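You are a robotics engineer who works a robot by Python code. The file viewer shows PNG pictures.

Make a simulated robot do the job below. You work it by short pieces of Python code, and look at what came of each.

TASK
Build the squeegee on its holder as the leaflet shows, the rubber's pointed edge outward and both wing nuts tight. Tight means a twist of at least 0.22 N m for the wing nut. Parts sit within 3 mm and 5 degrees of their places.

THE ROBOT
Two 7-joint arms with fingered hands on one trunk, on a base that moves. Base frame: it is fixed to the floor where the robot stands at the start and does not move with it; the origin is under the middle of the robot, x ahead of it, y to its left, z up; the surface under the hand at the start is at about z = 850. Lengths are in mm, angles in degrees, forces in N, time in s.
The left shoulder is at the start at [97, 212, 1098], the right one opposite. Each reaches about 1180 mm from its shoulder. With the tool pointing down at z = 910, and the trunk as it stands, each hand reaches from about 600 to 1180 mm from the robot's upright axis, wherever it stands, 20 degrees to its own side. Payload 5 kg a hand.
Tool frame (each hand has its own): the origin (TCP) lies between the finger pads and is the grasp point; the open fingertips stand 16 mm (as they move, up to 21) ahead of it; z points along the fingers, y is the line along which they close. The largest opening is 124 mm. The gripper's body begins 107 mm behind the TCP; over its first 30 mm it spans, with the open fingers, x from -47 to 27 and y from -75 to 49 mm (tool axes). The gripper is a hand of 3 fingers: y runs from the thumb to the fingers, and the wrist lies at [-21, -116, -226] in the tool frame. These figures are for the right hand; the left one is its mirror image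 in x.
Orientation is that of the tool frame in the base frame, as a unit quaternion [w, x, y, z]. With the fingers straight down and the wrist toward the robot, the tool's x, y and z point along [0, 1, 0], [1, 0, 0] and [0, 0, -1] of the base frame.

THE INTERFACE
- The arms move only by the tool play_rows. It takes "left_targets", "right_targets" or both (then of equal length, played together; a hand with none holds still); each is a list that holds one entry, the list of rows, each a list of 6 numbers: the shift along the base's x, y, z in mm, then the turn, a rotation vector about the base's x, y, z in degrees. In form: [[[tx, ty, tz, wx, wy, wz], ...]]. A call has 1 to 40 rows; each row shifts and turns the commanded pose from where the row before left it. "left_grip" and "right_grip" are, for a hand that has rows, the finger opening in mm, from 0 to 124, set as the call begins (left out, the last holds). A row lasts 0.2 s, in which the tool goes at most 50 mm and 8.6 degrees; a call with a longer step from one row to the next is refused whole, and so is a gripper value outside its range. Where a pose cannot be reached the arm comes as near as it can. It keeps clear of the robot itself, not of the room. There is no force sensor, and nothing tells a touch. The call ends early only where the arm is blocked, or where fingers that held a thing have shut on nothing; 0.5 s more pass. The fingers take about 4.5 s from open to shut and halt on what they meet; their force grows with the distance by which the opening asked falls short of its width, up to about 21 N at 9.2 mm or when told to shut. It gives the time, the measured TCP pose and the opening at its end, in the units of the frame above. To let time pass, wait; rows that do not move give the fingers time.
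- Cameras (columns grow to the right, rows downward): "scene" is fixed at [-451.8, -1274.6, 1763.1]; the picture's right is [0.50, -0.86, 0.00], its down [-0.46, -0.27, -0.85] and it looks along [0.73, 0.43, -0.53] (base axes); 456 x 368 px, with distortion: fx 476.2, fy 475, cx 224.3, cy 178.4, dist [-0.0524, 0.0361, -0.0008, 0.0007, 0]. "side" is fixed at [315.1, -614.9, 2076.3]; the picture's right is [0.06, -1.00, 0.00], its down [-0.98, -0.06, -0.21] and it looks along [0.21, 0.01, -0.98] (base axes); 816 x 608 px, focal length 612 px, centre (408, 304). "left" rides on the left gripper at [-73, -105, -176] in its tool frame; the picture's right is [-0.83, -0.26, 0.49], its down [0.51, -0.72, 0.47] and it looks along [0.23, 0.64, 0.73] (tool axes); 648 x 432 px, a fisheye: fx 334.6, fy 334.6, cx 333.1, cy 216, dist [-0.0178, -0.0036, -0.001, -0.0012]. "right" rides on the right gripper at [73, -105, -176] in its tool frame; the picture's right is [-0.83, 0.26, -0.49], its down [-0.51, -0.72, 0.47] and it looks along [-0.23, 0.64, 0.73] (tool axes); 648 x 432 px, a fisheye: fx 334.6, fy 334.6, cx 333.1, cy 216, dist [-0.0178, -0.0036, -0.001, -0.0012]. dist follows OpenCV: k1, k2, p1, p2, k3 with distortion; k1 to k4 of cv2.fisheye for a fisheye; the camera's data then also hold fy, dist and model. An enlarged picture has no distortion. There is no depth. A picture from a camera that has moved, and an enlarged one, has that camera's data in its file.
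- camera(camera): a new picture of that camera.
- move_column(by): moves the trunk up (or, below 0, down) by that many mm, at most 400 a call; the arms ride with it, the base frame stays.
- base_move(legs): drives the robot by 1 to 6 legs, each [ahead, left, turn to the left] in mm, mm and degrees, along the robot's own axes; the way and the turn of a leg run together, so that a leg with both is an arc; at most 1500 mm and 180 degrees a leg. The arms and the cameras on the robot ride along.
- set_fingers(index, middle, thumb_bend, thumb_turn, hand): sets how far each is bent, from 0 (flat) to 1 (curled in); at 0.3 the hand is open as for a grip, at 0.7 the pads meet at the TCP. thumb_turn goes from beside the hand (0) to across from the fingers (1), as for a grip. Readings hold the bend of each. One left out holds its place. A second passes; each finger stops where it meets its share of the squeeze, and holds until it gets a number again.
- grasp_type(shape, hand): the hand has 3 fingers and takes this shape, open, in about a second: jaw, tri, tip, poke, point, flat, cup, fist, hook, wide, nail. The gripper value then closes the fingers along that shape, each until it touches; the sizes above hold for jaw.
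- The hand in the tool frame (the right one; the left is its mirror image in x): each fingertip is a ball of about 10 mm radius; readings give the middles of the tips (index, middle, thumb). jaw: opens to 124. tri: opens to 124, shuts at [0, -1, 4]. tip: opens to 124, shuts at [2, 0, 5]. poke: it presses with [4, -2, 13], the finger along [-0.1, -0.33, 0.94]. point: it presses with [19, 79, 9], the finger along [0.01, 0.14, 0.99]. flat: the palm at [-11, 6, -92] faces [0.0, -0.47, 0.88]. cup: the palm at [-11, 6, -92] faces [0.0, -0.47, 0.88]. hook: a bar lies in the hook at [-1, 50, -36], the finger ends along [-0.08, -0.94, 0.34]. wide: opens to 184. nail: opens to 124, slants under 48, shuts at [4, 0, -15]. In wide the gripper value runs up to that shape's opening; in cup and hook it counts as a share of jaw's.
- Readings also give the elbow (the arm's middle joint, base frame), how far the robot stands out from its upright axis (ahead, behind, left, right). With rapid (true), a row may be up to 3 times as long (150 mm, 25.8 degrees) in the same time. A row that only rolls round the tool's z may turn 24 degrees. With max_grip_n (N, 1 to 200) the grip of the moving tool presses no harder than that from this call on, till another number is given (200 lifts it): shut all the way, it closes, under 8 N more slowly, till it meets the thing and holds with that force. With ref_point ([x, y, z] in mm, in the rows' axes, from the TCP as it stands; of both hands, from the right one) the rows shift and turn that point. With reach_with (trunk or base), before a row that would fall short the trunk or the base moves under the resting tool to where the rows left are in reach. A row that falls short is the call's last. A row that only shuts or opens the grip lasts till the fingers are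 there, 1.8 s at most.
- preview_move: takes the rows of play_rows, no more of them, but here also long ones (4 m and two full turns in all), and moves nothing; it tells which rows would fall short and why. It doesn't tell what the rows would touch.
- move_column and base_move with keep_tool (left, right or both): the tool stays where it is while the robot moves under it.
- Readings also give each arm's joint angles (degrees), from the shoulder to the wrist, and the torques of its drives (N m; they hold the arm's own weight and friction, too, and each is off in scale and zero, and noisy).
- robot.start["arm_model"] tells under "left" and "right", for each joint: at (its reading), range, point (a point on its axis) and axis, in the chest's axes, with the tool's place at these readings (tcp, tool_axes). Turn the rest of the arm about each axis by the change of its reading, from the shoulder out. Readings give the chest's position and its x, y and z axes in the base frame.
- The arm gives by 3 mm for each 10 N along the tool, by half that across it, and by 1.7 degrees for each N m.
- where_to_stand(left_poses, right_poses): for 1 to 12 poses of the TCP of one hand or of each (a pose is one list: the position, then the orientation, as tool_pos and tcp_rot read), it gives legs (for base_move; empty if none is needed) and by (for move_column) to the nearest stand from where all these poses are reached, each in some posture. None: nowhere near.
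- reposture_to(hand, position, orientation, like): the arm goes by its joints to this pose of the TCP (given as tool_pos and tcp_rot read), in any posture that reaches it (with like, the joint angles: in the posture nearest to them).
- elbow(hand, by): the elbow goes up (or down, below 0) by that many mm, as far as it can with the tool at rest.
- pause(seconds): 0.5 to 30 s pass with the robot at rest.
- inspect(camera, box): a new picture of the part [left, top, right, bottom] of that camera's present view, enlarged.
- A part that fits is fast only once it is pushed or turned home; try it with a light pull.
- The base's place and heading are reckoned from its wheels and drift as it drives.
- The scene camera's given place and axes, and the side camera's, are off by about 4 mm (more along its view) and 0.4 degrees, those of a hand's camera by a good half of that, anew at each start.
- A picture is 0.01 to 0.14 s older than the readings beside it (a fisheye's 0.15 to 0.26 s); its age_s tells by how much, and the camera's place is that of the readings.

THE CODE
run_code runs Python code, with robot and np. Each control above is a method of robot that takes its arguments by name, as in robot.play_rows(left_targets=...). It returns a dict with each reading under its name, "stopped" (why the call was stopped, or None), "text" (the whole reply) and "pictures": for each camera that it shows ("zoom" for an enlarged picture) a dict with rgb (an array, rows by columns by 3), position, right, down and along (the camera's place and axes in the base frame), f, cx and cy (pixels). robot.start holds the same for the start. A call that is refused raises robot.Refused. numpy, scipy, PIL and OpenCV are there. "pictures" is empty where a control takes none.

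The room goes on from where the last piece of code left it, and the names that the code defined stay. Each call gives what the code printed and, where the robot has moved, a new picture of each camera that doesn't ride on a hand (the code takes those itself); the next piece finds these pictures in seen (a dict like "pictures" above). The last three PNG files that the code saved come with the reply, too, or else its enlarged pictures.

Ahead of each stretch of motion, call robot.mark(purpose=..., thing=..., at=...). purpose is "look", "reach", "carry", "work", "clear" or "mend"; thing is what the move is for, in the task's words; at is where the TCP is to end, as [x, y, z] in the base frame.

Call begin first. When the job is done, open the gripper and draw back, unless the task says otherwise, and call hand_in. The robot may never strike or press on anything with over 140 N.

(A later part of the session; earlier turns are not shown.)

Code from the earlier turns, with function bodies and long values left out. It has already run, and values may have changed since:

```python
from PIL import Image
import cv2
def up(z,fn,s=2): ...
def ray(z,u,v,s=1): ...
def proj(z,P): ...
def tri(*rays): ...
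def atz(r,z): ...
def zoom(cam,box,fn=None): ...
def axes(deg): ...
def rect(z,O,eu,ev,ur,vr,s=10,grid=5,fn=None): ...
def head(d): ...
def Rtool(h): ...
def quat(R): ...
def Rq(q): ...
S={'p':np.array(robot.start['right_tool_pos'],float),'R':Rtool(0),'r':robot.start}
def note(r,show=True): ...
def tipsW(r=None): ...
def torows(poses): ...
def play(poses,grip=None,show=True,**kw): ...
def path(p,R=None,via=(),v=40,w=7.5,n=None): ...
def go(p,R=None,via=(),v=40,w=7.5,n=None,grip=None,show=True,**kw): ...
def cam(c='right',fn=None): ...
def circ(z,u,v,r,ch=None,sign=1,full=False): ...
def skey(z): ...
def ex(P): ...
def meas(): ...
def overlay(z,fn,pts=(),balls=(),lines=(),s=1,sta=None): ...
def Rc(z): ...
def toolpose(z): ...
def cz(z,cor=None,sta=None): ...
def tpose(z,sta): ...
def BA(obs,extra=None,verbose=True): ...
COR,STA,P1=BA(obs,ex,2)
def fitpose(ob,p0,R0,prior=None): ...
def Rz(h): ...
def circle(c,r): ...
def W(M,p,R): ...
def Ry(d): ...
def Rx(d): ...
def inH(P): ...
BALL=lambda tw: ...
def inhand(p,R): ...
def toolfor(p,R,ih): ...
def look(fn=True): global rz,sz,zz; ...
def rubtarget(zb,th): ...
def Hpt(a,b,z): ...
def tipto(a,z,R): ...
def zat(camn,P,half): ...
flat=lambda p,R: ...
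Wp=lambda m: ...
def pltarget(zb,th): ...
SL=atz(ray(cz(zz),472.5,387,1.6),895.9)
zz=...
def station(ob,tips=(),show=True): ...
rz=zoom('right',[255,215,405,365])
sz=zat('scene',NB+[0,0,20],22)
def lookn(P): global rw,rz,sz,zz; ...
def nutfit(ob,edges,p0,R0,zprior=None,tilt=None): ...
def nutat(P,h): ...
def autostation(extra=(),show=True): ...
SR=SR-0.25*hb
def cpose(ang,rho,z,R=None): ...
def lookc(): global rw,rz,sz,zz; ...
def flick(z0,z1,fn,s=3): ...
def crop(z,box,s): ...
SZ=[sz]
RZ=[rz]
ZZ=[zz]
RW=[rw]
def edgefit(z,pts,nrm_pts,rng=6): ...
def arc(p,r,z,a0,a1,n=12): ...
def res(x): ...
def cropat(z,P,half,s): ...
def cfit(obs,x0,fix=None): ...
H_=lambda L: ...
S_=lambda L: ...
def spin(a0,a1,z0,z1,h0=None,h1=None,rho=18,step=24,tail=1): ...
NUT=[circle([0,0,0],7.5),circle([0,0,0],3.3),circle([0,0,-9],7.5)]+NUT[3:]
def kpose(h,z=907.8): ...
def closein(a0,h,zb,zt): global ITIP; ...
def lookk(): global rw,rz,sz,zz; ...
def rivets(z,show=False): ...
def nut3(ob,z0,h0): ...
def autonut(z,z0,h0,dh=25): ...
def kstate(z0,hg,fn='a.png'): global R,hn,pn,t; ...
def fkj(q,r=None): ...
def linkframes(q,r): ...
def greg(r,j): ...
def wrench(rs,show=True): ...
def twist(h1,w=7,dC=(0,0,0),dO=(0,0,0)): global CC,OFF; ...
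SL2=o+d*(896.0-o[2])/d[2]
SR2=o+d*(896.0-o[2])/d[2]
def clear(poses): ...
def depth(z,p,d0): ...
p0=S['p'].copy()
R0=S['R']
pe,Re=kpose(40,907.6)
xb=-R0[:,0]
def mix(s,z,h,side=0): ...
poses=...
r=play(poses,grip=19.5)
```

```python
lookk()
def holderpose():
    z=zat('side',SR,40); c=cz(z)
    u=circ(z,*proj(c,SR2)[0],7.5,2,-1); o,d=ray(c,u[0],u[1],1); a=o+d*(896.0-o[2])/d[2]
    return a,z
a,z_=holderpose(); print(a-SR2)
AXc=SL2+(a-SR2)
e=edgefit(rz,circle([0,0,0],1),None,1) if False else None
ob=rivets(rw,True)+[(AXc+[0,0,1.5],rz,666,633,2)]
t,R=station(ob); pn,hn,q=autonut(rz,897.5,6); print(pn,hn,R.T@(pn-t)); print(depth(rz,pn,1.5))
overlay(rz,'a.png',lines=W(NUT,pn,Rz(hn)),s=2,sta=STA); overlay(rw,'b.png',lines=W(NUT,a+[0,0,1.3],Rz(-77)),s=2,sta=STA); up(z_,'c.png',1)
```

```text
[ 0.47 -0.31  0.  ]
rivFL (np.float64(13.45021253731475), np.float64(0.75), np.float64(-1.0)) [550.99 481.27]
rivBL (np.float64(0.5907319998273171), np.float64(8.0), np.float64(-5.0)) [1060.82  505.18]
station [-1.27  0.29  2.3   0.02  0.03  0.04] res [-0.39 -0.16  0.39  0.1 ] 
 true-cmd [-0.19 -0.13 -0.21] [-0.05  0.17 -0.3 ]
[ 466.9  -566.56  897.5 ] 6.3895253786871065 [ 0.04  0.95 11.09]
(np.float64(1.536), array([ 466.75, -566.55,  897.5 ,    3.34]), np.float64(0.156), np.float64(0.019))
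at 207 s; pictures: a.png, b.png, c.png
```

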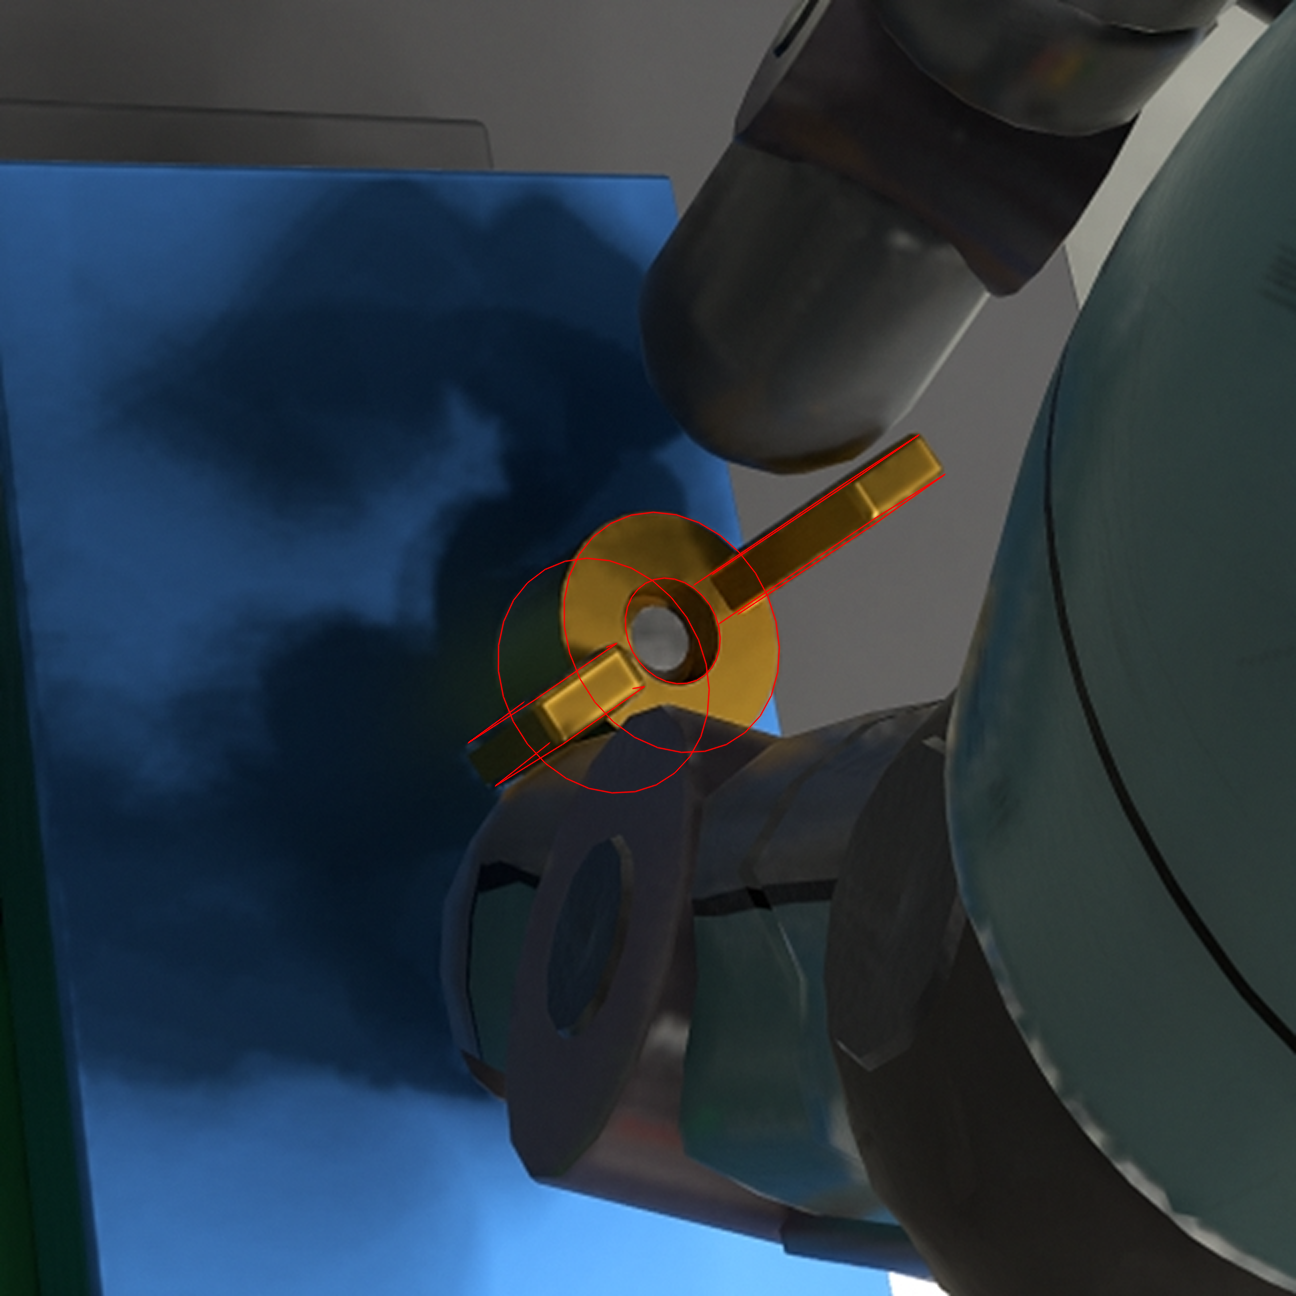

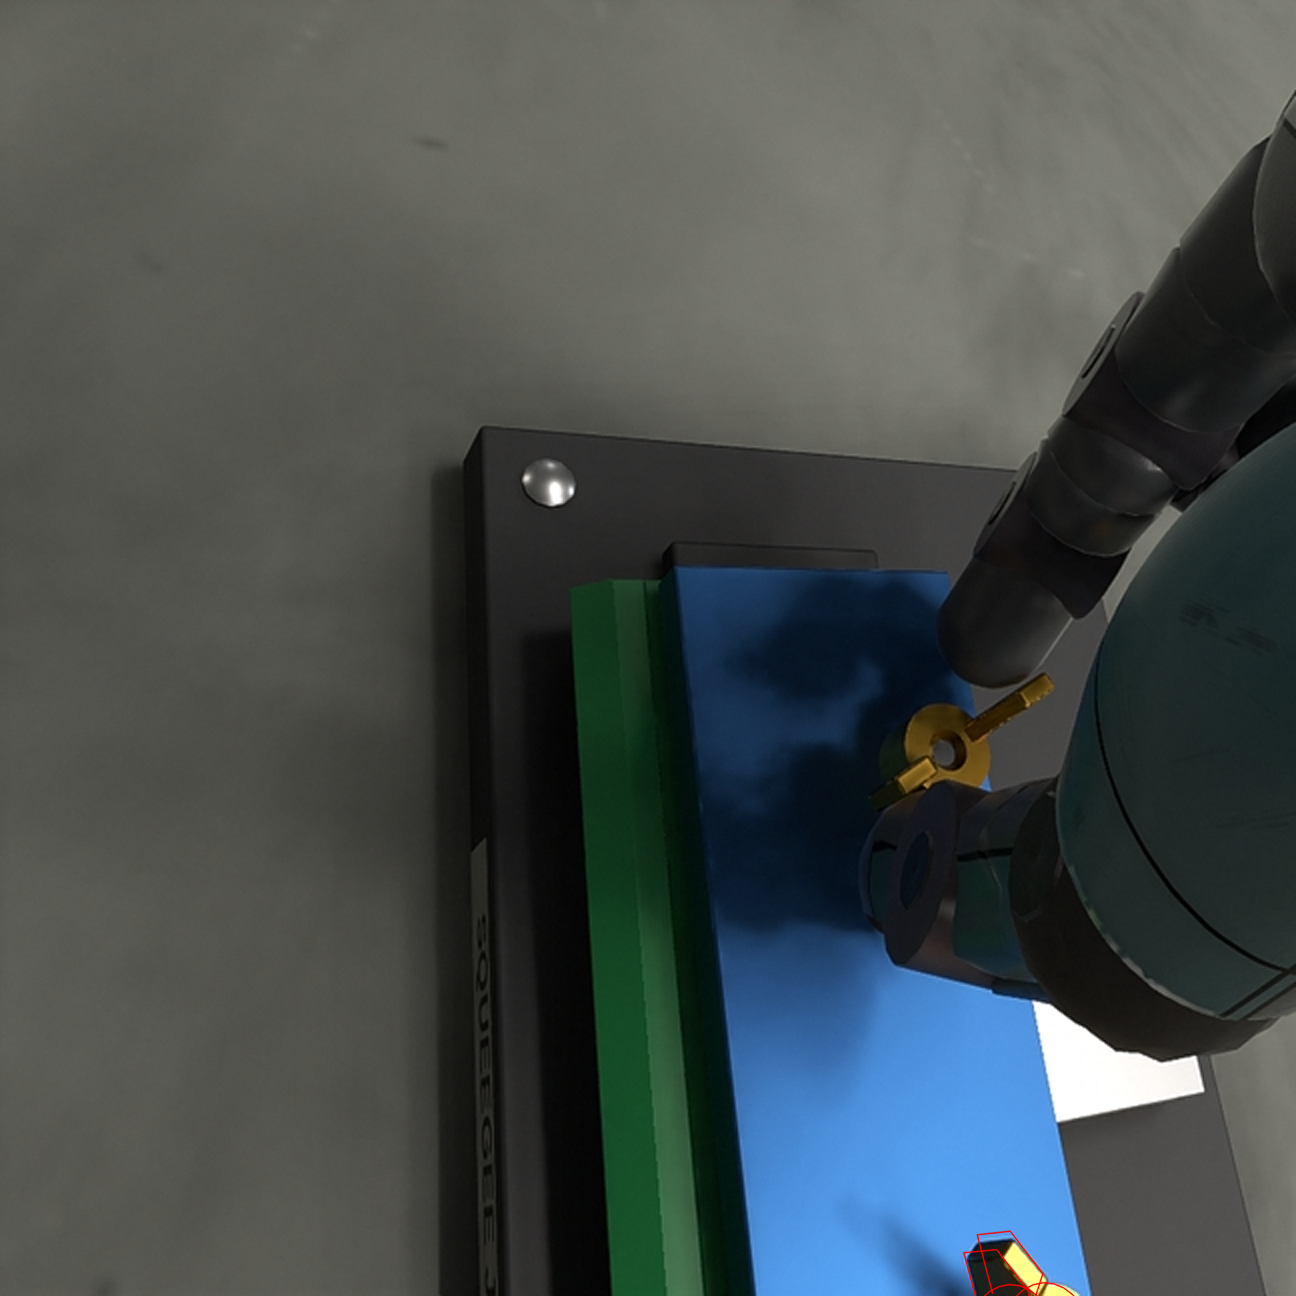

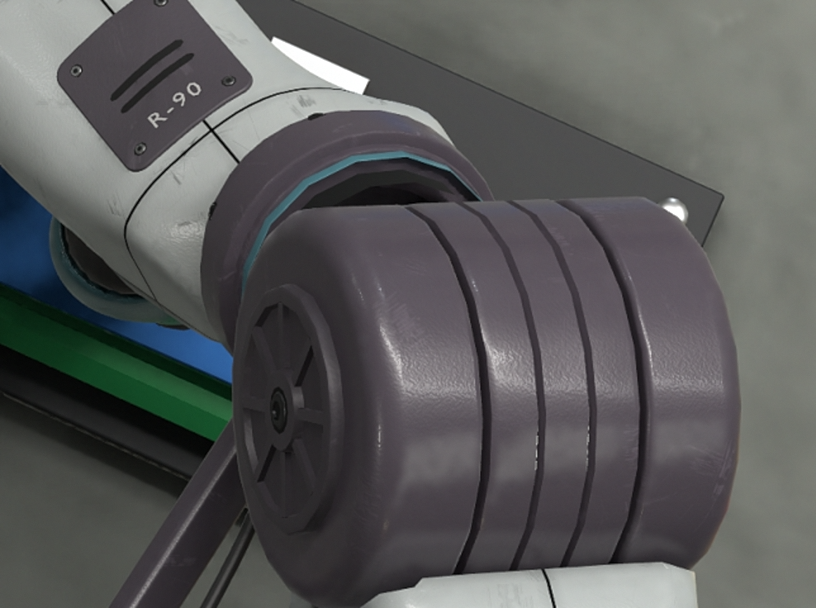

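```python
rwp=rw; szp=sz; lookk()
print(skey(rz)==skey(rw),toolpose(rz)[0],toolpose(rw)[0],toolpose(rwp)[0],S['p'])
SRc=SR2+[0.8,0.5,1.3]; AXc=np.array([466.45,-565.55,897.5])
ob=[('rivFL',rwp,549,482,2),(AXc,rwp,946.5,749,2),(SRc+Rz(-77)@[-16.6,0,9.6],rwp,1003,1246,2),(P1['tabL']+[0.3,0.9,0],rwp,1204,1092,2)]
t,R=station(ob); print(t,R.T@(AXc-t))
flick(rwp,rw,'a.png',2); flick(szp,sz,'b.png',3)
```

```text
True [ 467.5  -567.48  906.29] [ 467.5  -567.48  906.29] [ 467.5  -567.48  906.29] [ 466.42 -567.06  908.8 ]
station [  9.05   7.82 -12.15   1.09  -0.66   3.  ] res [ -0.48   1.     1.91   5.23   0.91  10.69  -2.47 -17.04] 
 true-cmd [ 10.13   7.39 -14.66] [ 1.02 -0.51  2.66]
[ 476.55 -559.66  894.14] [  2.54 -11.35  -3.55]
at 210 s; pictures: a.png, b.png
```

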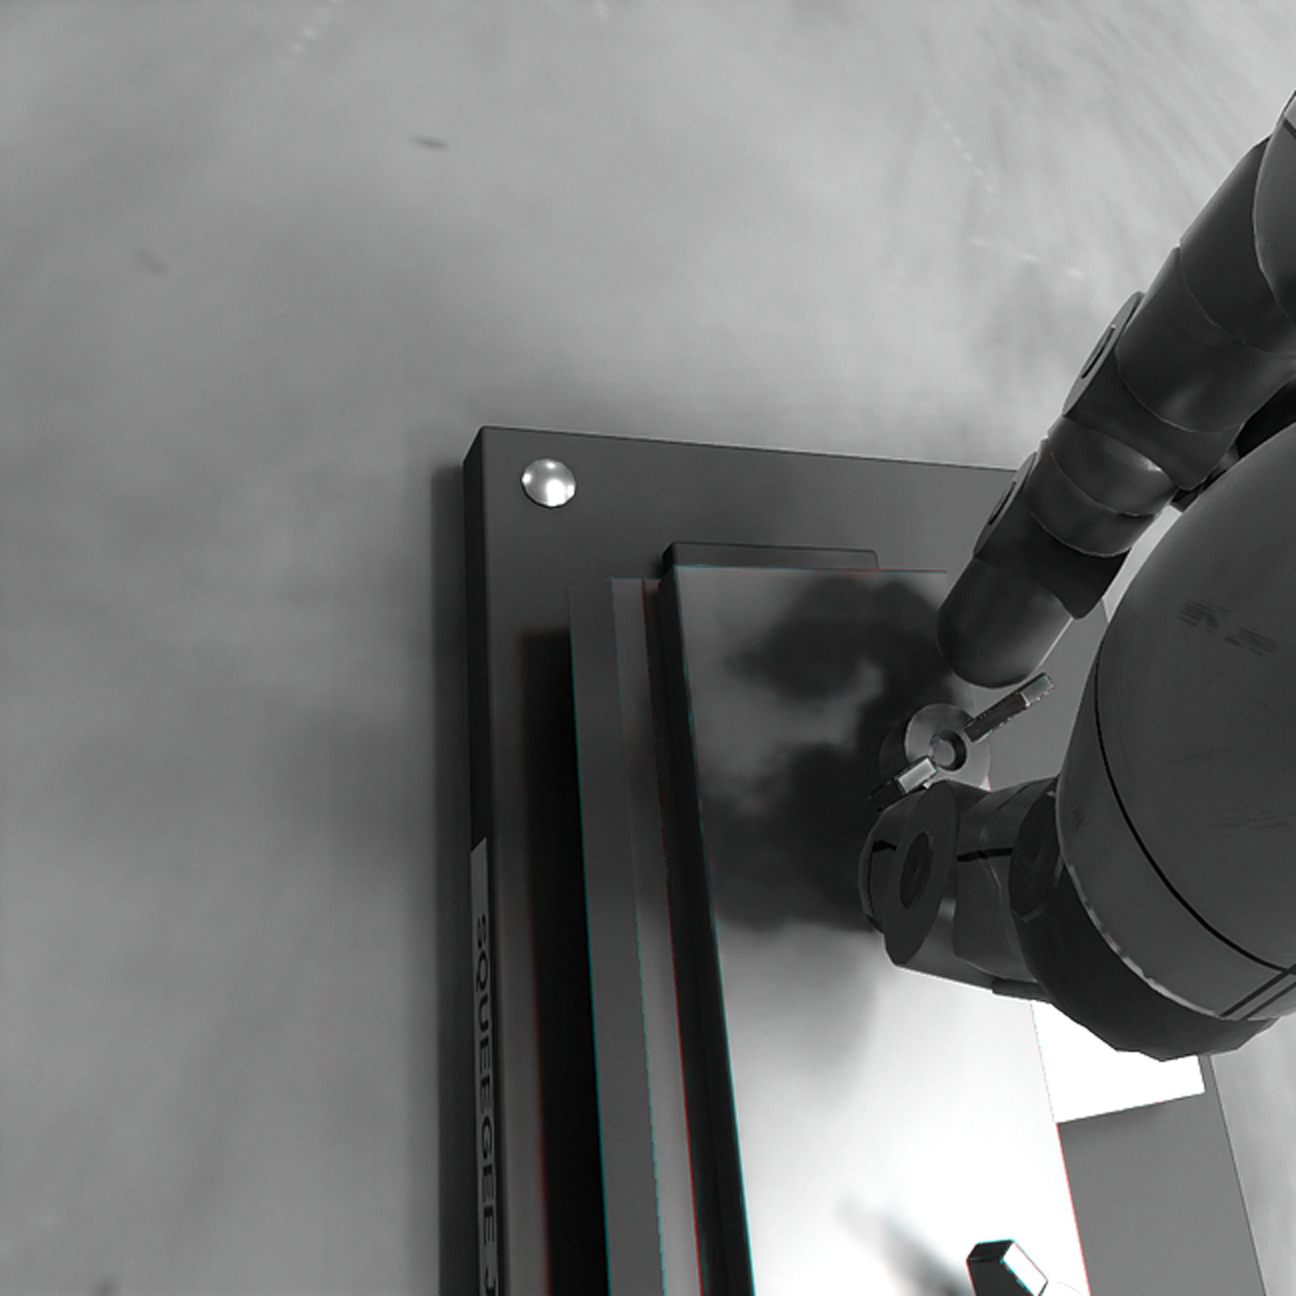

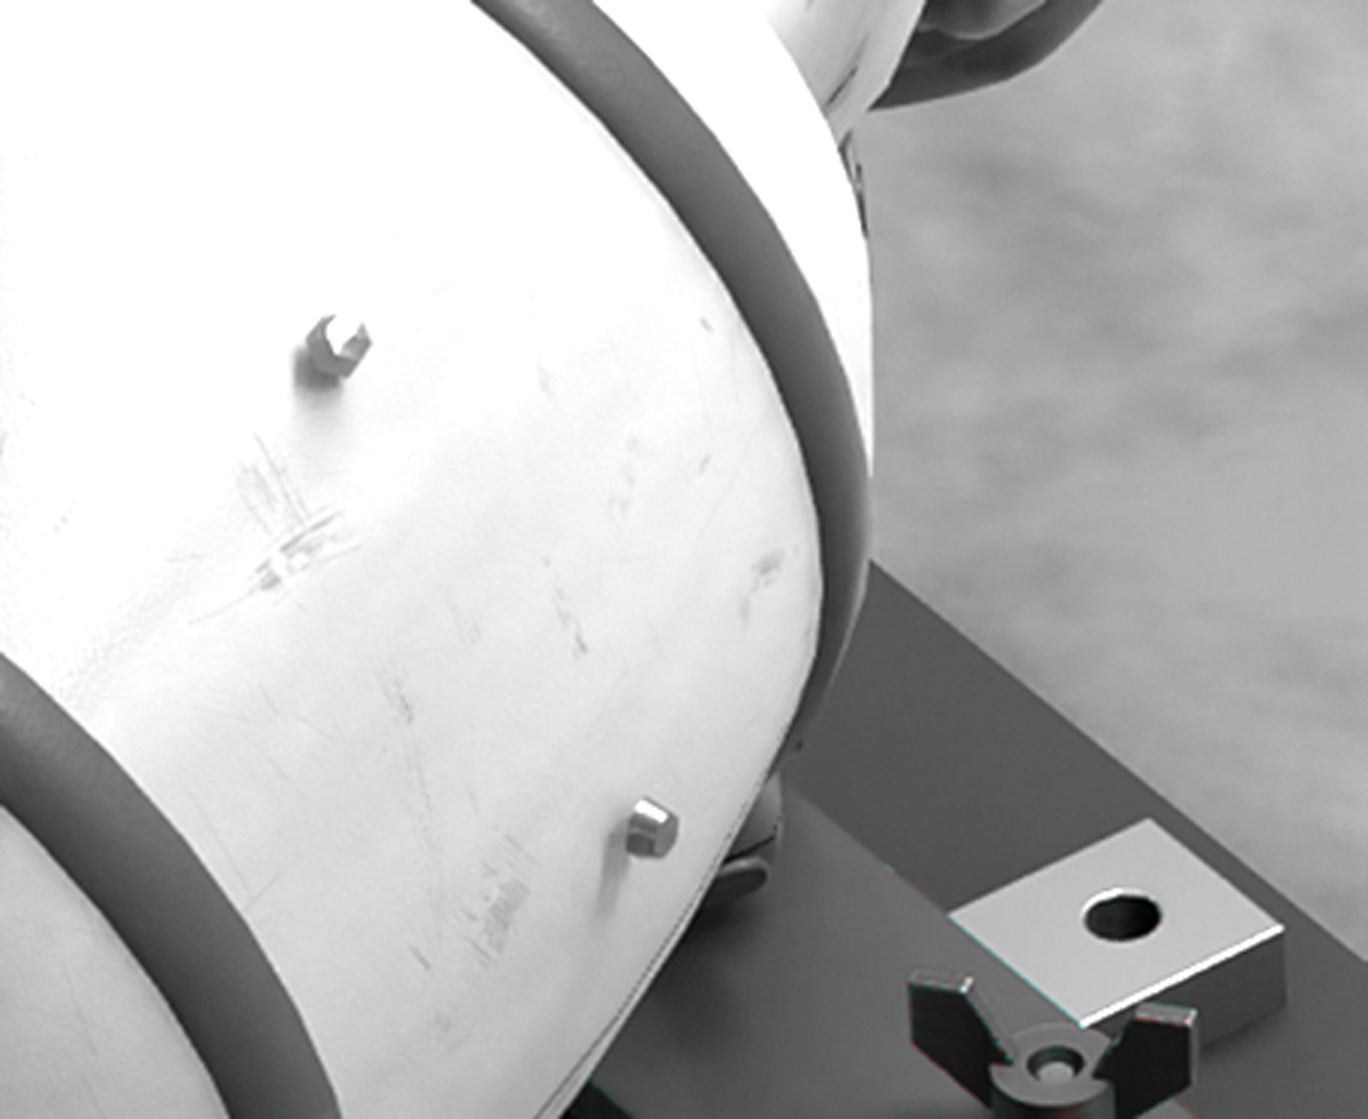

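```python
ob[3]=(P1['tabR']+[0.3,0.6,0],rwp,1204,1092,2)
t,R=station(ob); e=R.T@(AXc-t); print(t,e)
assert np.abs(e-[0.8,-0.5,8.8]).max()<2.2
AX=np.array([466.3,-565.8,0]); OFF=t-S['p']; CC=np.array([1.2,-0.4,0]); ZK=905.8
poses=[kpose(h,ZK) for h in (40,39.5,38.5,37,35)]
S0=(S['p'].copy(),S['R']); S['R']=poses[-1][1]
poses+=twist(5,w=6,dC=(-0.3,0.3,0),dO=(-0.4,0.2,0)); S['p'],S['R']=S0
robot.mark(purpose='work',thing='wing nut on the left stud',at=[float(x) for x in poses[-1][0]])
r=play(poses,grip=0,max_grip_n=8); wrench([r])
lookk(); kstate(897.45,-22); up(sz,'b.png',3); up(rw,'c.png',2)
```

```text
station [-0.16  1.12  0.46  0.02  0.09  0.05] res [-0.21 -0.1   0.01  0.01  0.54 -0.15 -0.37  0.17] 
 true-cmd [ 0.92  0.69 -2.05] [-0.05  0.23 -0.29]
[ 467.34 -566.36  906.75] [ 1.18 -0.14  9.25]
t 213.7 stop None pos [ 467.  -566.4  905.4] d [ 1.05  1.18 -2.45] head 5.11 dR [-0.15 -0.17  0.11] gap 13.1
  tips [[2.9, 14.4, 4.6], [-12.5, -4.4, -66.7], [0.2, -15.4, 2.8]] bend [0.66, 0.98, 0.66, 1.0]
  q [-21.5, 59.0, 56.6, 126.6, 72.0, -64.8, 5.1] tau [2.6, 20.88, 18.66, 3.91, 0.5, 1.59, 0.41] chest [60.4, -0.8, 1212.8] elbow [-79.9, -637.0, 1049.4]
res [0.62 0.09 0.38 0.56 0.49 0.26 0.15] sd [0. 0. 0. 0. 0. 0. 0.] 
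F world [0.1 1.8 1.2] tool [ 1.8  0.3 -1.2] cw torque 0.069 +- 0.090
riv ['rivFL', 'rivBL'] true-cmd [ 0.94  1.07 -2.96] hand 5.03 (cmd 5.00) nut [ 466.19 -565.29  897.45] wing -31.5 lead 36.5 q 31 nut in tool [ 1.3  -0.61  7.44]
  tips in nut [[11.1, 10.2, 2.8], [-11.2, -9.7, 4.6]]
at 214 s; pictures: scene, side, a.png, b.png, c.png
```

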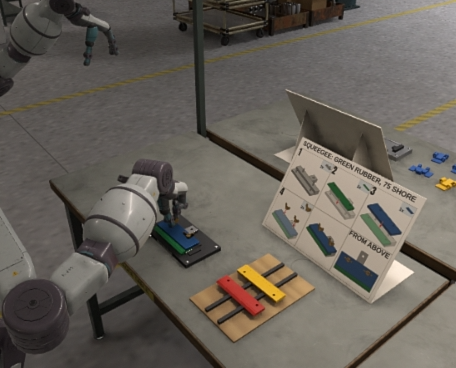

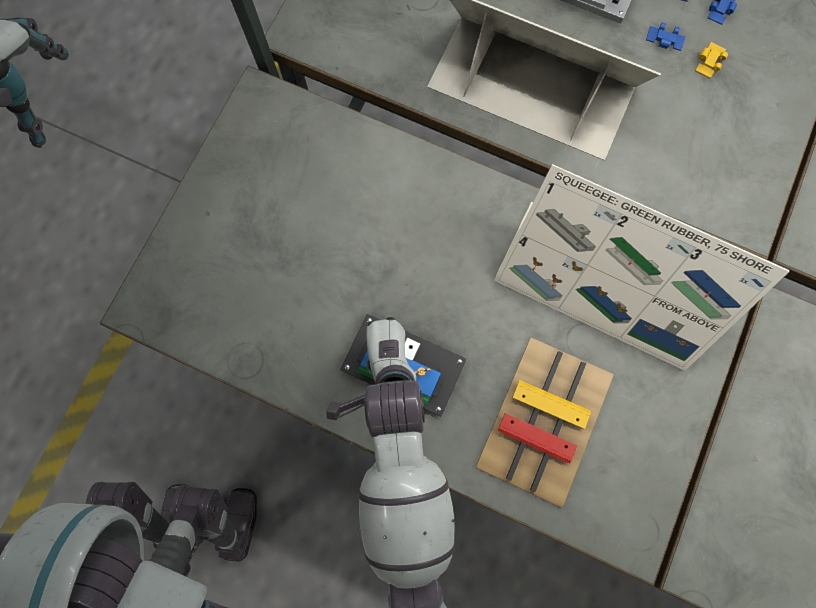

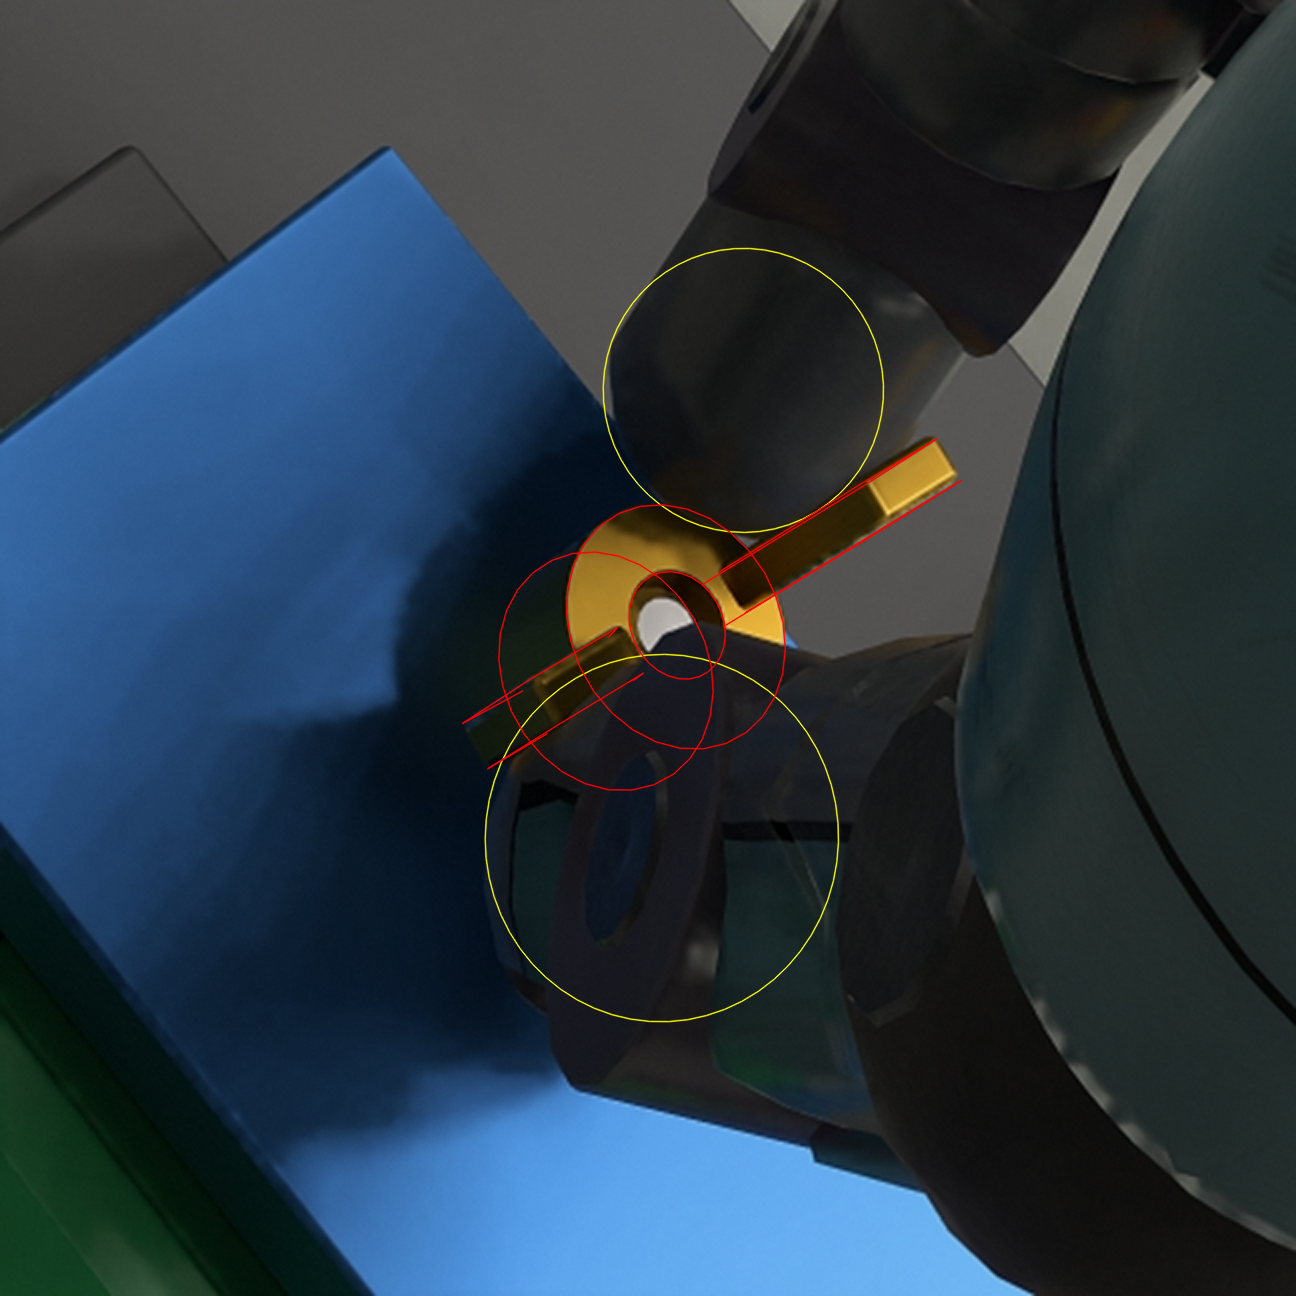

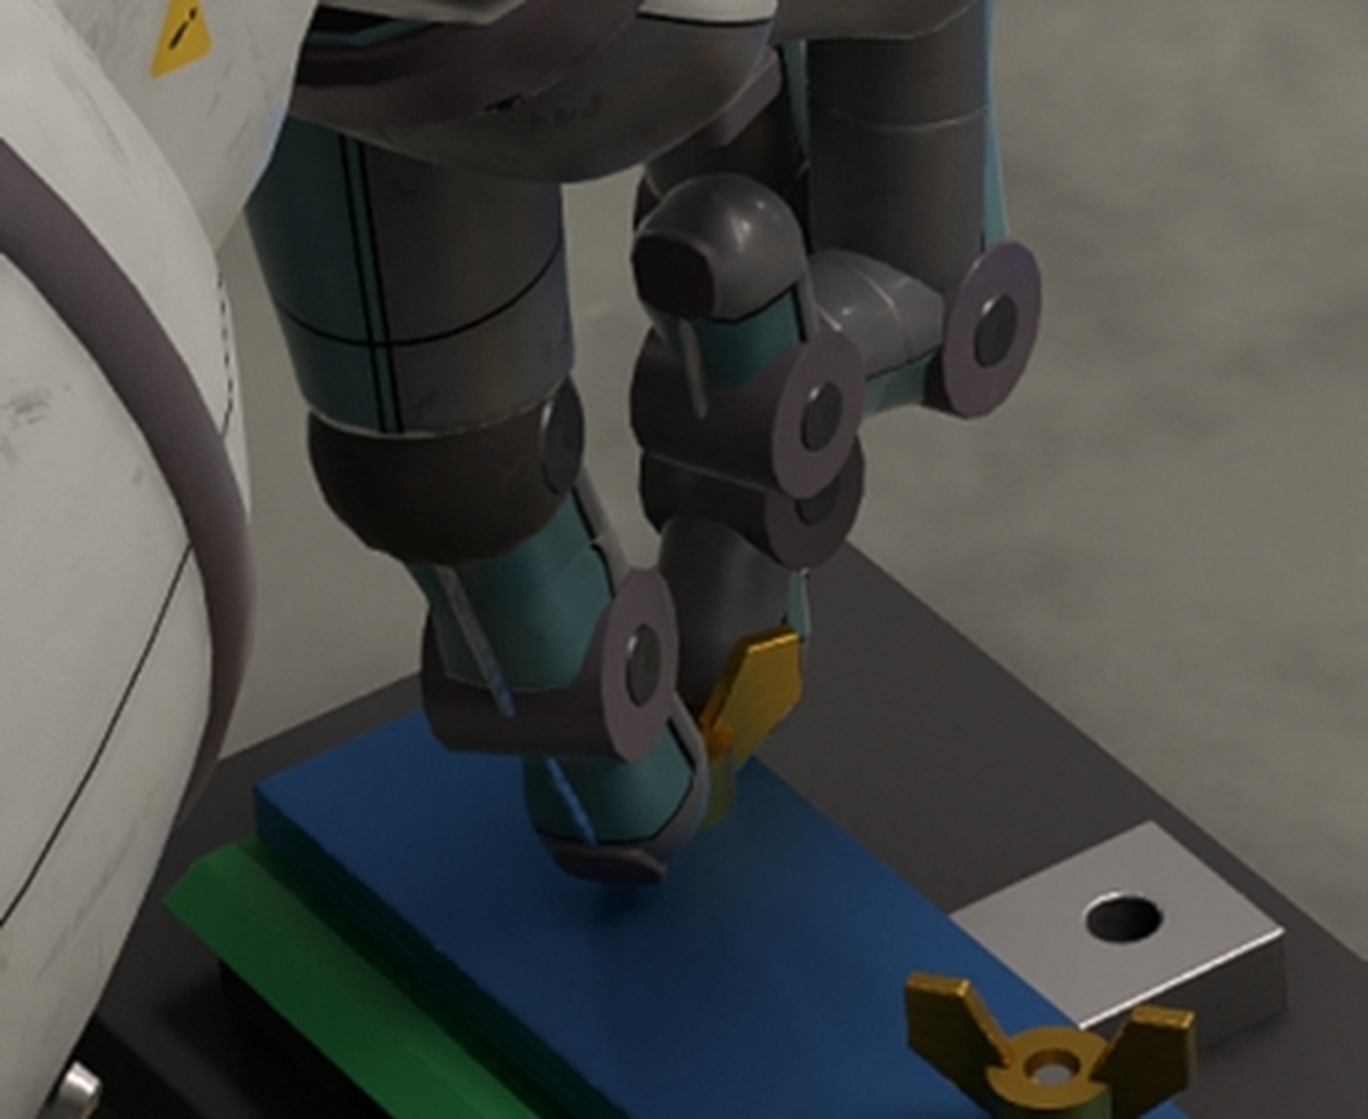

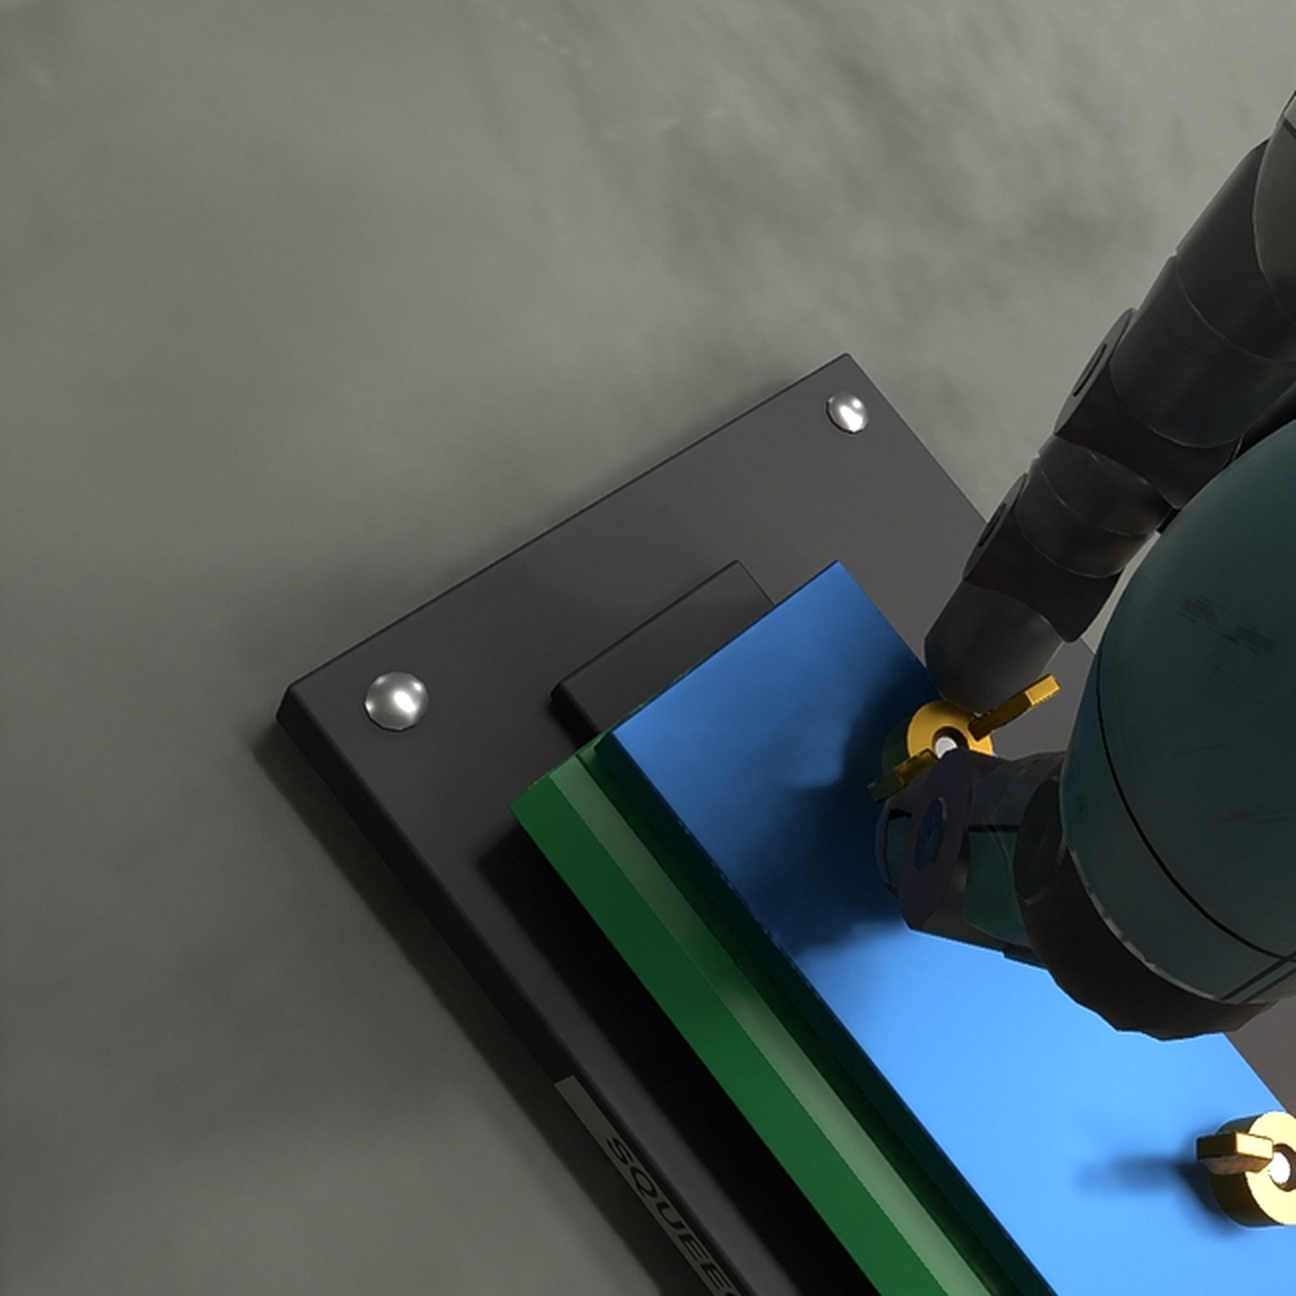

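```python
poses=twist(-30,w=7,dC=(-0.2,0.0,0),dO=(0.8,0.8,-0.8))
robot.mark(purpose='work',thing='wing nut on the left stud',at=[float(x) for x in poses[-1][0]])
r=play(poses); wrench([r])
lookk(); kstate(897.4,-60); up(sz,'b.png',3); up(rw,'c.png',2)
print(r['right joints allow a turn about the tool\'s z of'])
pv=robot.preview_move(right_targets=[torows([kpose(h,ZK) for h in (-60,-80,-90,-95,-100,-105,-110,-115,-120)])]); print(pv['text'])
```

```text
t 215.2 stop None pos [ 465.9 -566.8  905.3] d [ 1.19  1.35 -3.35] head -30.00 dR [ 0.16 -0.04  0.  ] gap 10.5
  tips [[3.0, 14.0, 5.4], [-13.2, -3.2, -71.1], [-0.9, -14.8, 3.6]] bend [0.67, 1.0, 0.67, 1.0]
  q [-18.6, 60.2, 51.5, 134.2, 47.6, -77.9, 49.4] tau [4.83, 19.87, 18.67, 3.98, -1.4, 0.87, 0.41] chest [60.8, -0.7, 1212.4] elbow [-63.2, -641.9, 1041.4]
res [ 2.07 -0.65  1.26  0.43 -0.6  -0.09  0.15] sd [0. 0. 0. 0. 0. 0. 0.] 
F world [-1.2 -1.1  4.2] tool [-1.6 -0.5 -4.2] cw torque 0.225 +- 0.084
riv ['rivFL', 'rivBL'] true-cmd [ 0.21  1.83 -2.76] hand -29.47 (cmd -30.00) nut [ 465.15 -565.22  897.4 ] wing -60.7 lead 31.2 q 22 nut in tool [ 1.03 -0.33  8.5 ]
  tips in nut [[11.2, 9.1, 3.1], [-11.4, -9.2, 4.9]]
[100.0, -230.0]
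every row is in reach
right fingertips at the last pose, as now bent (base frame): [[461.0, -580.0, 902.0], [455.0, -557.0, 978.0], [472.0, -553.0, 904.0]]
at 215 s; pictures: scene, side, a.png, b.png, c.png
```

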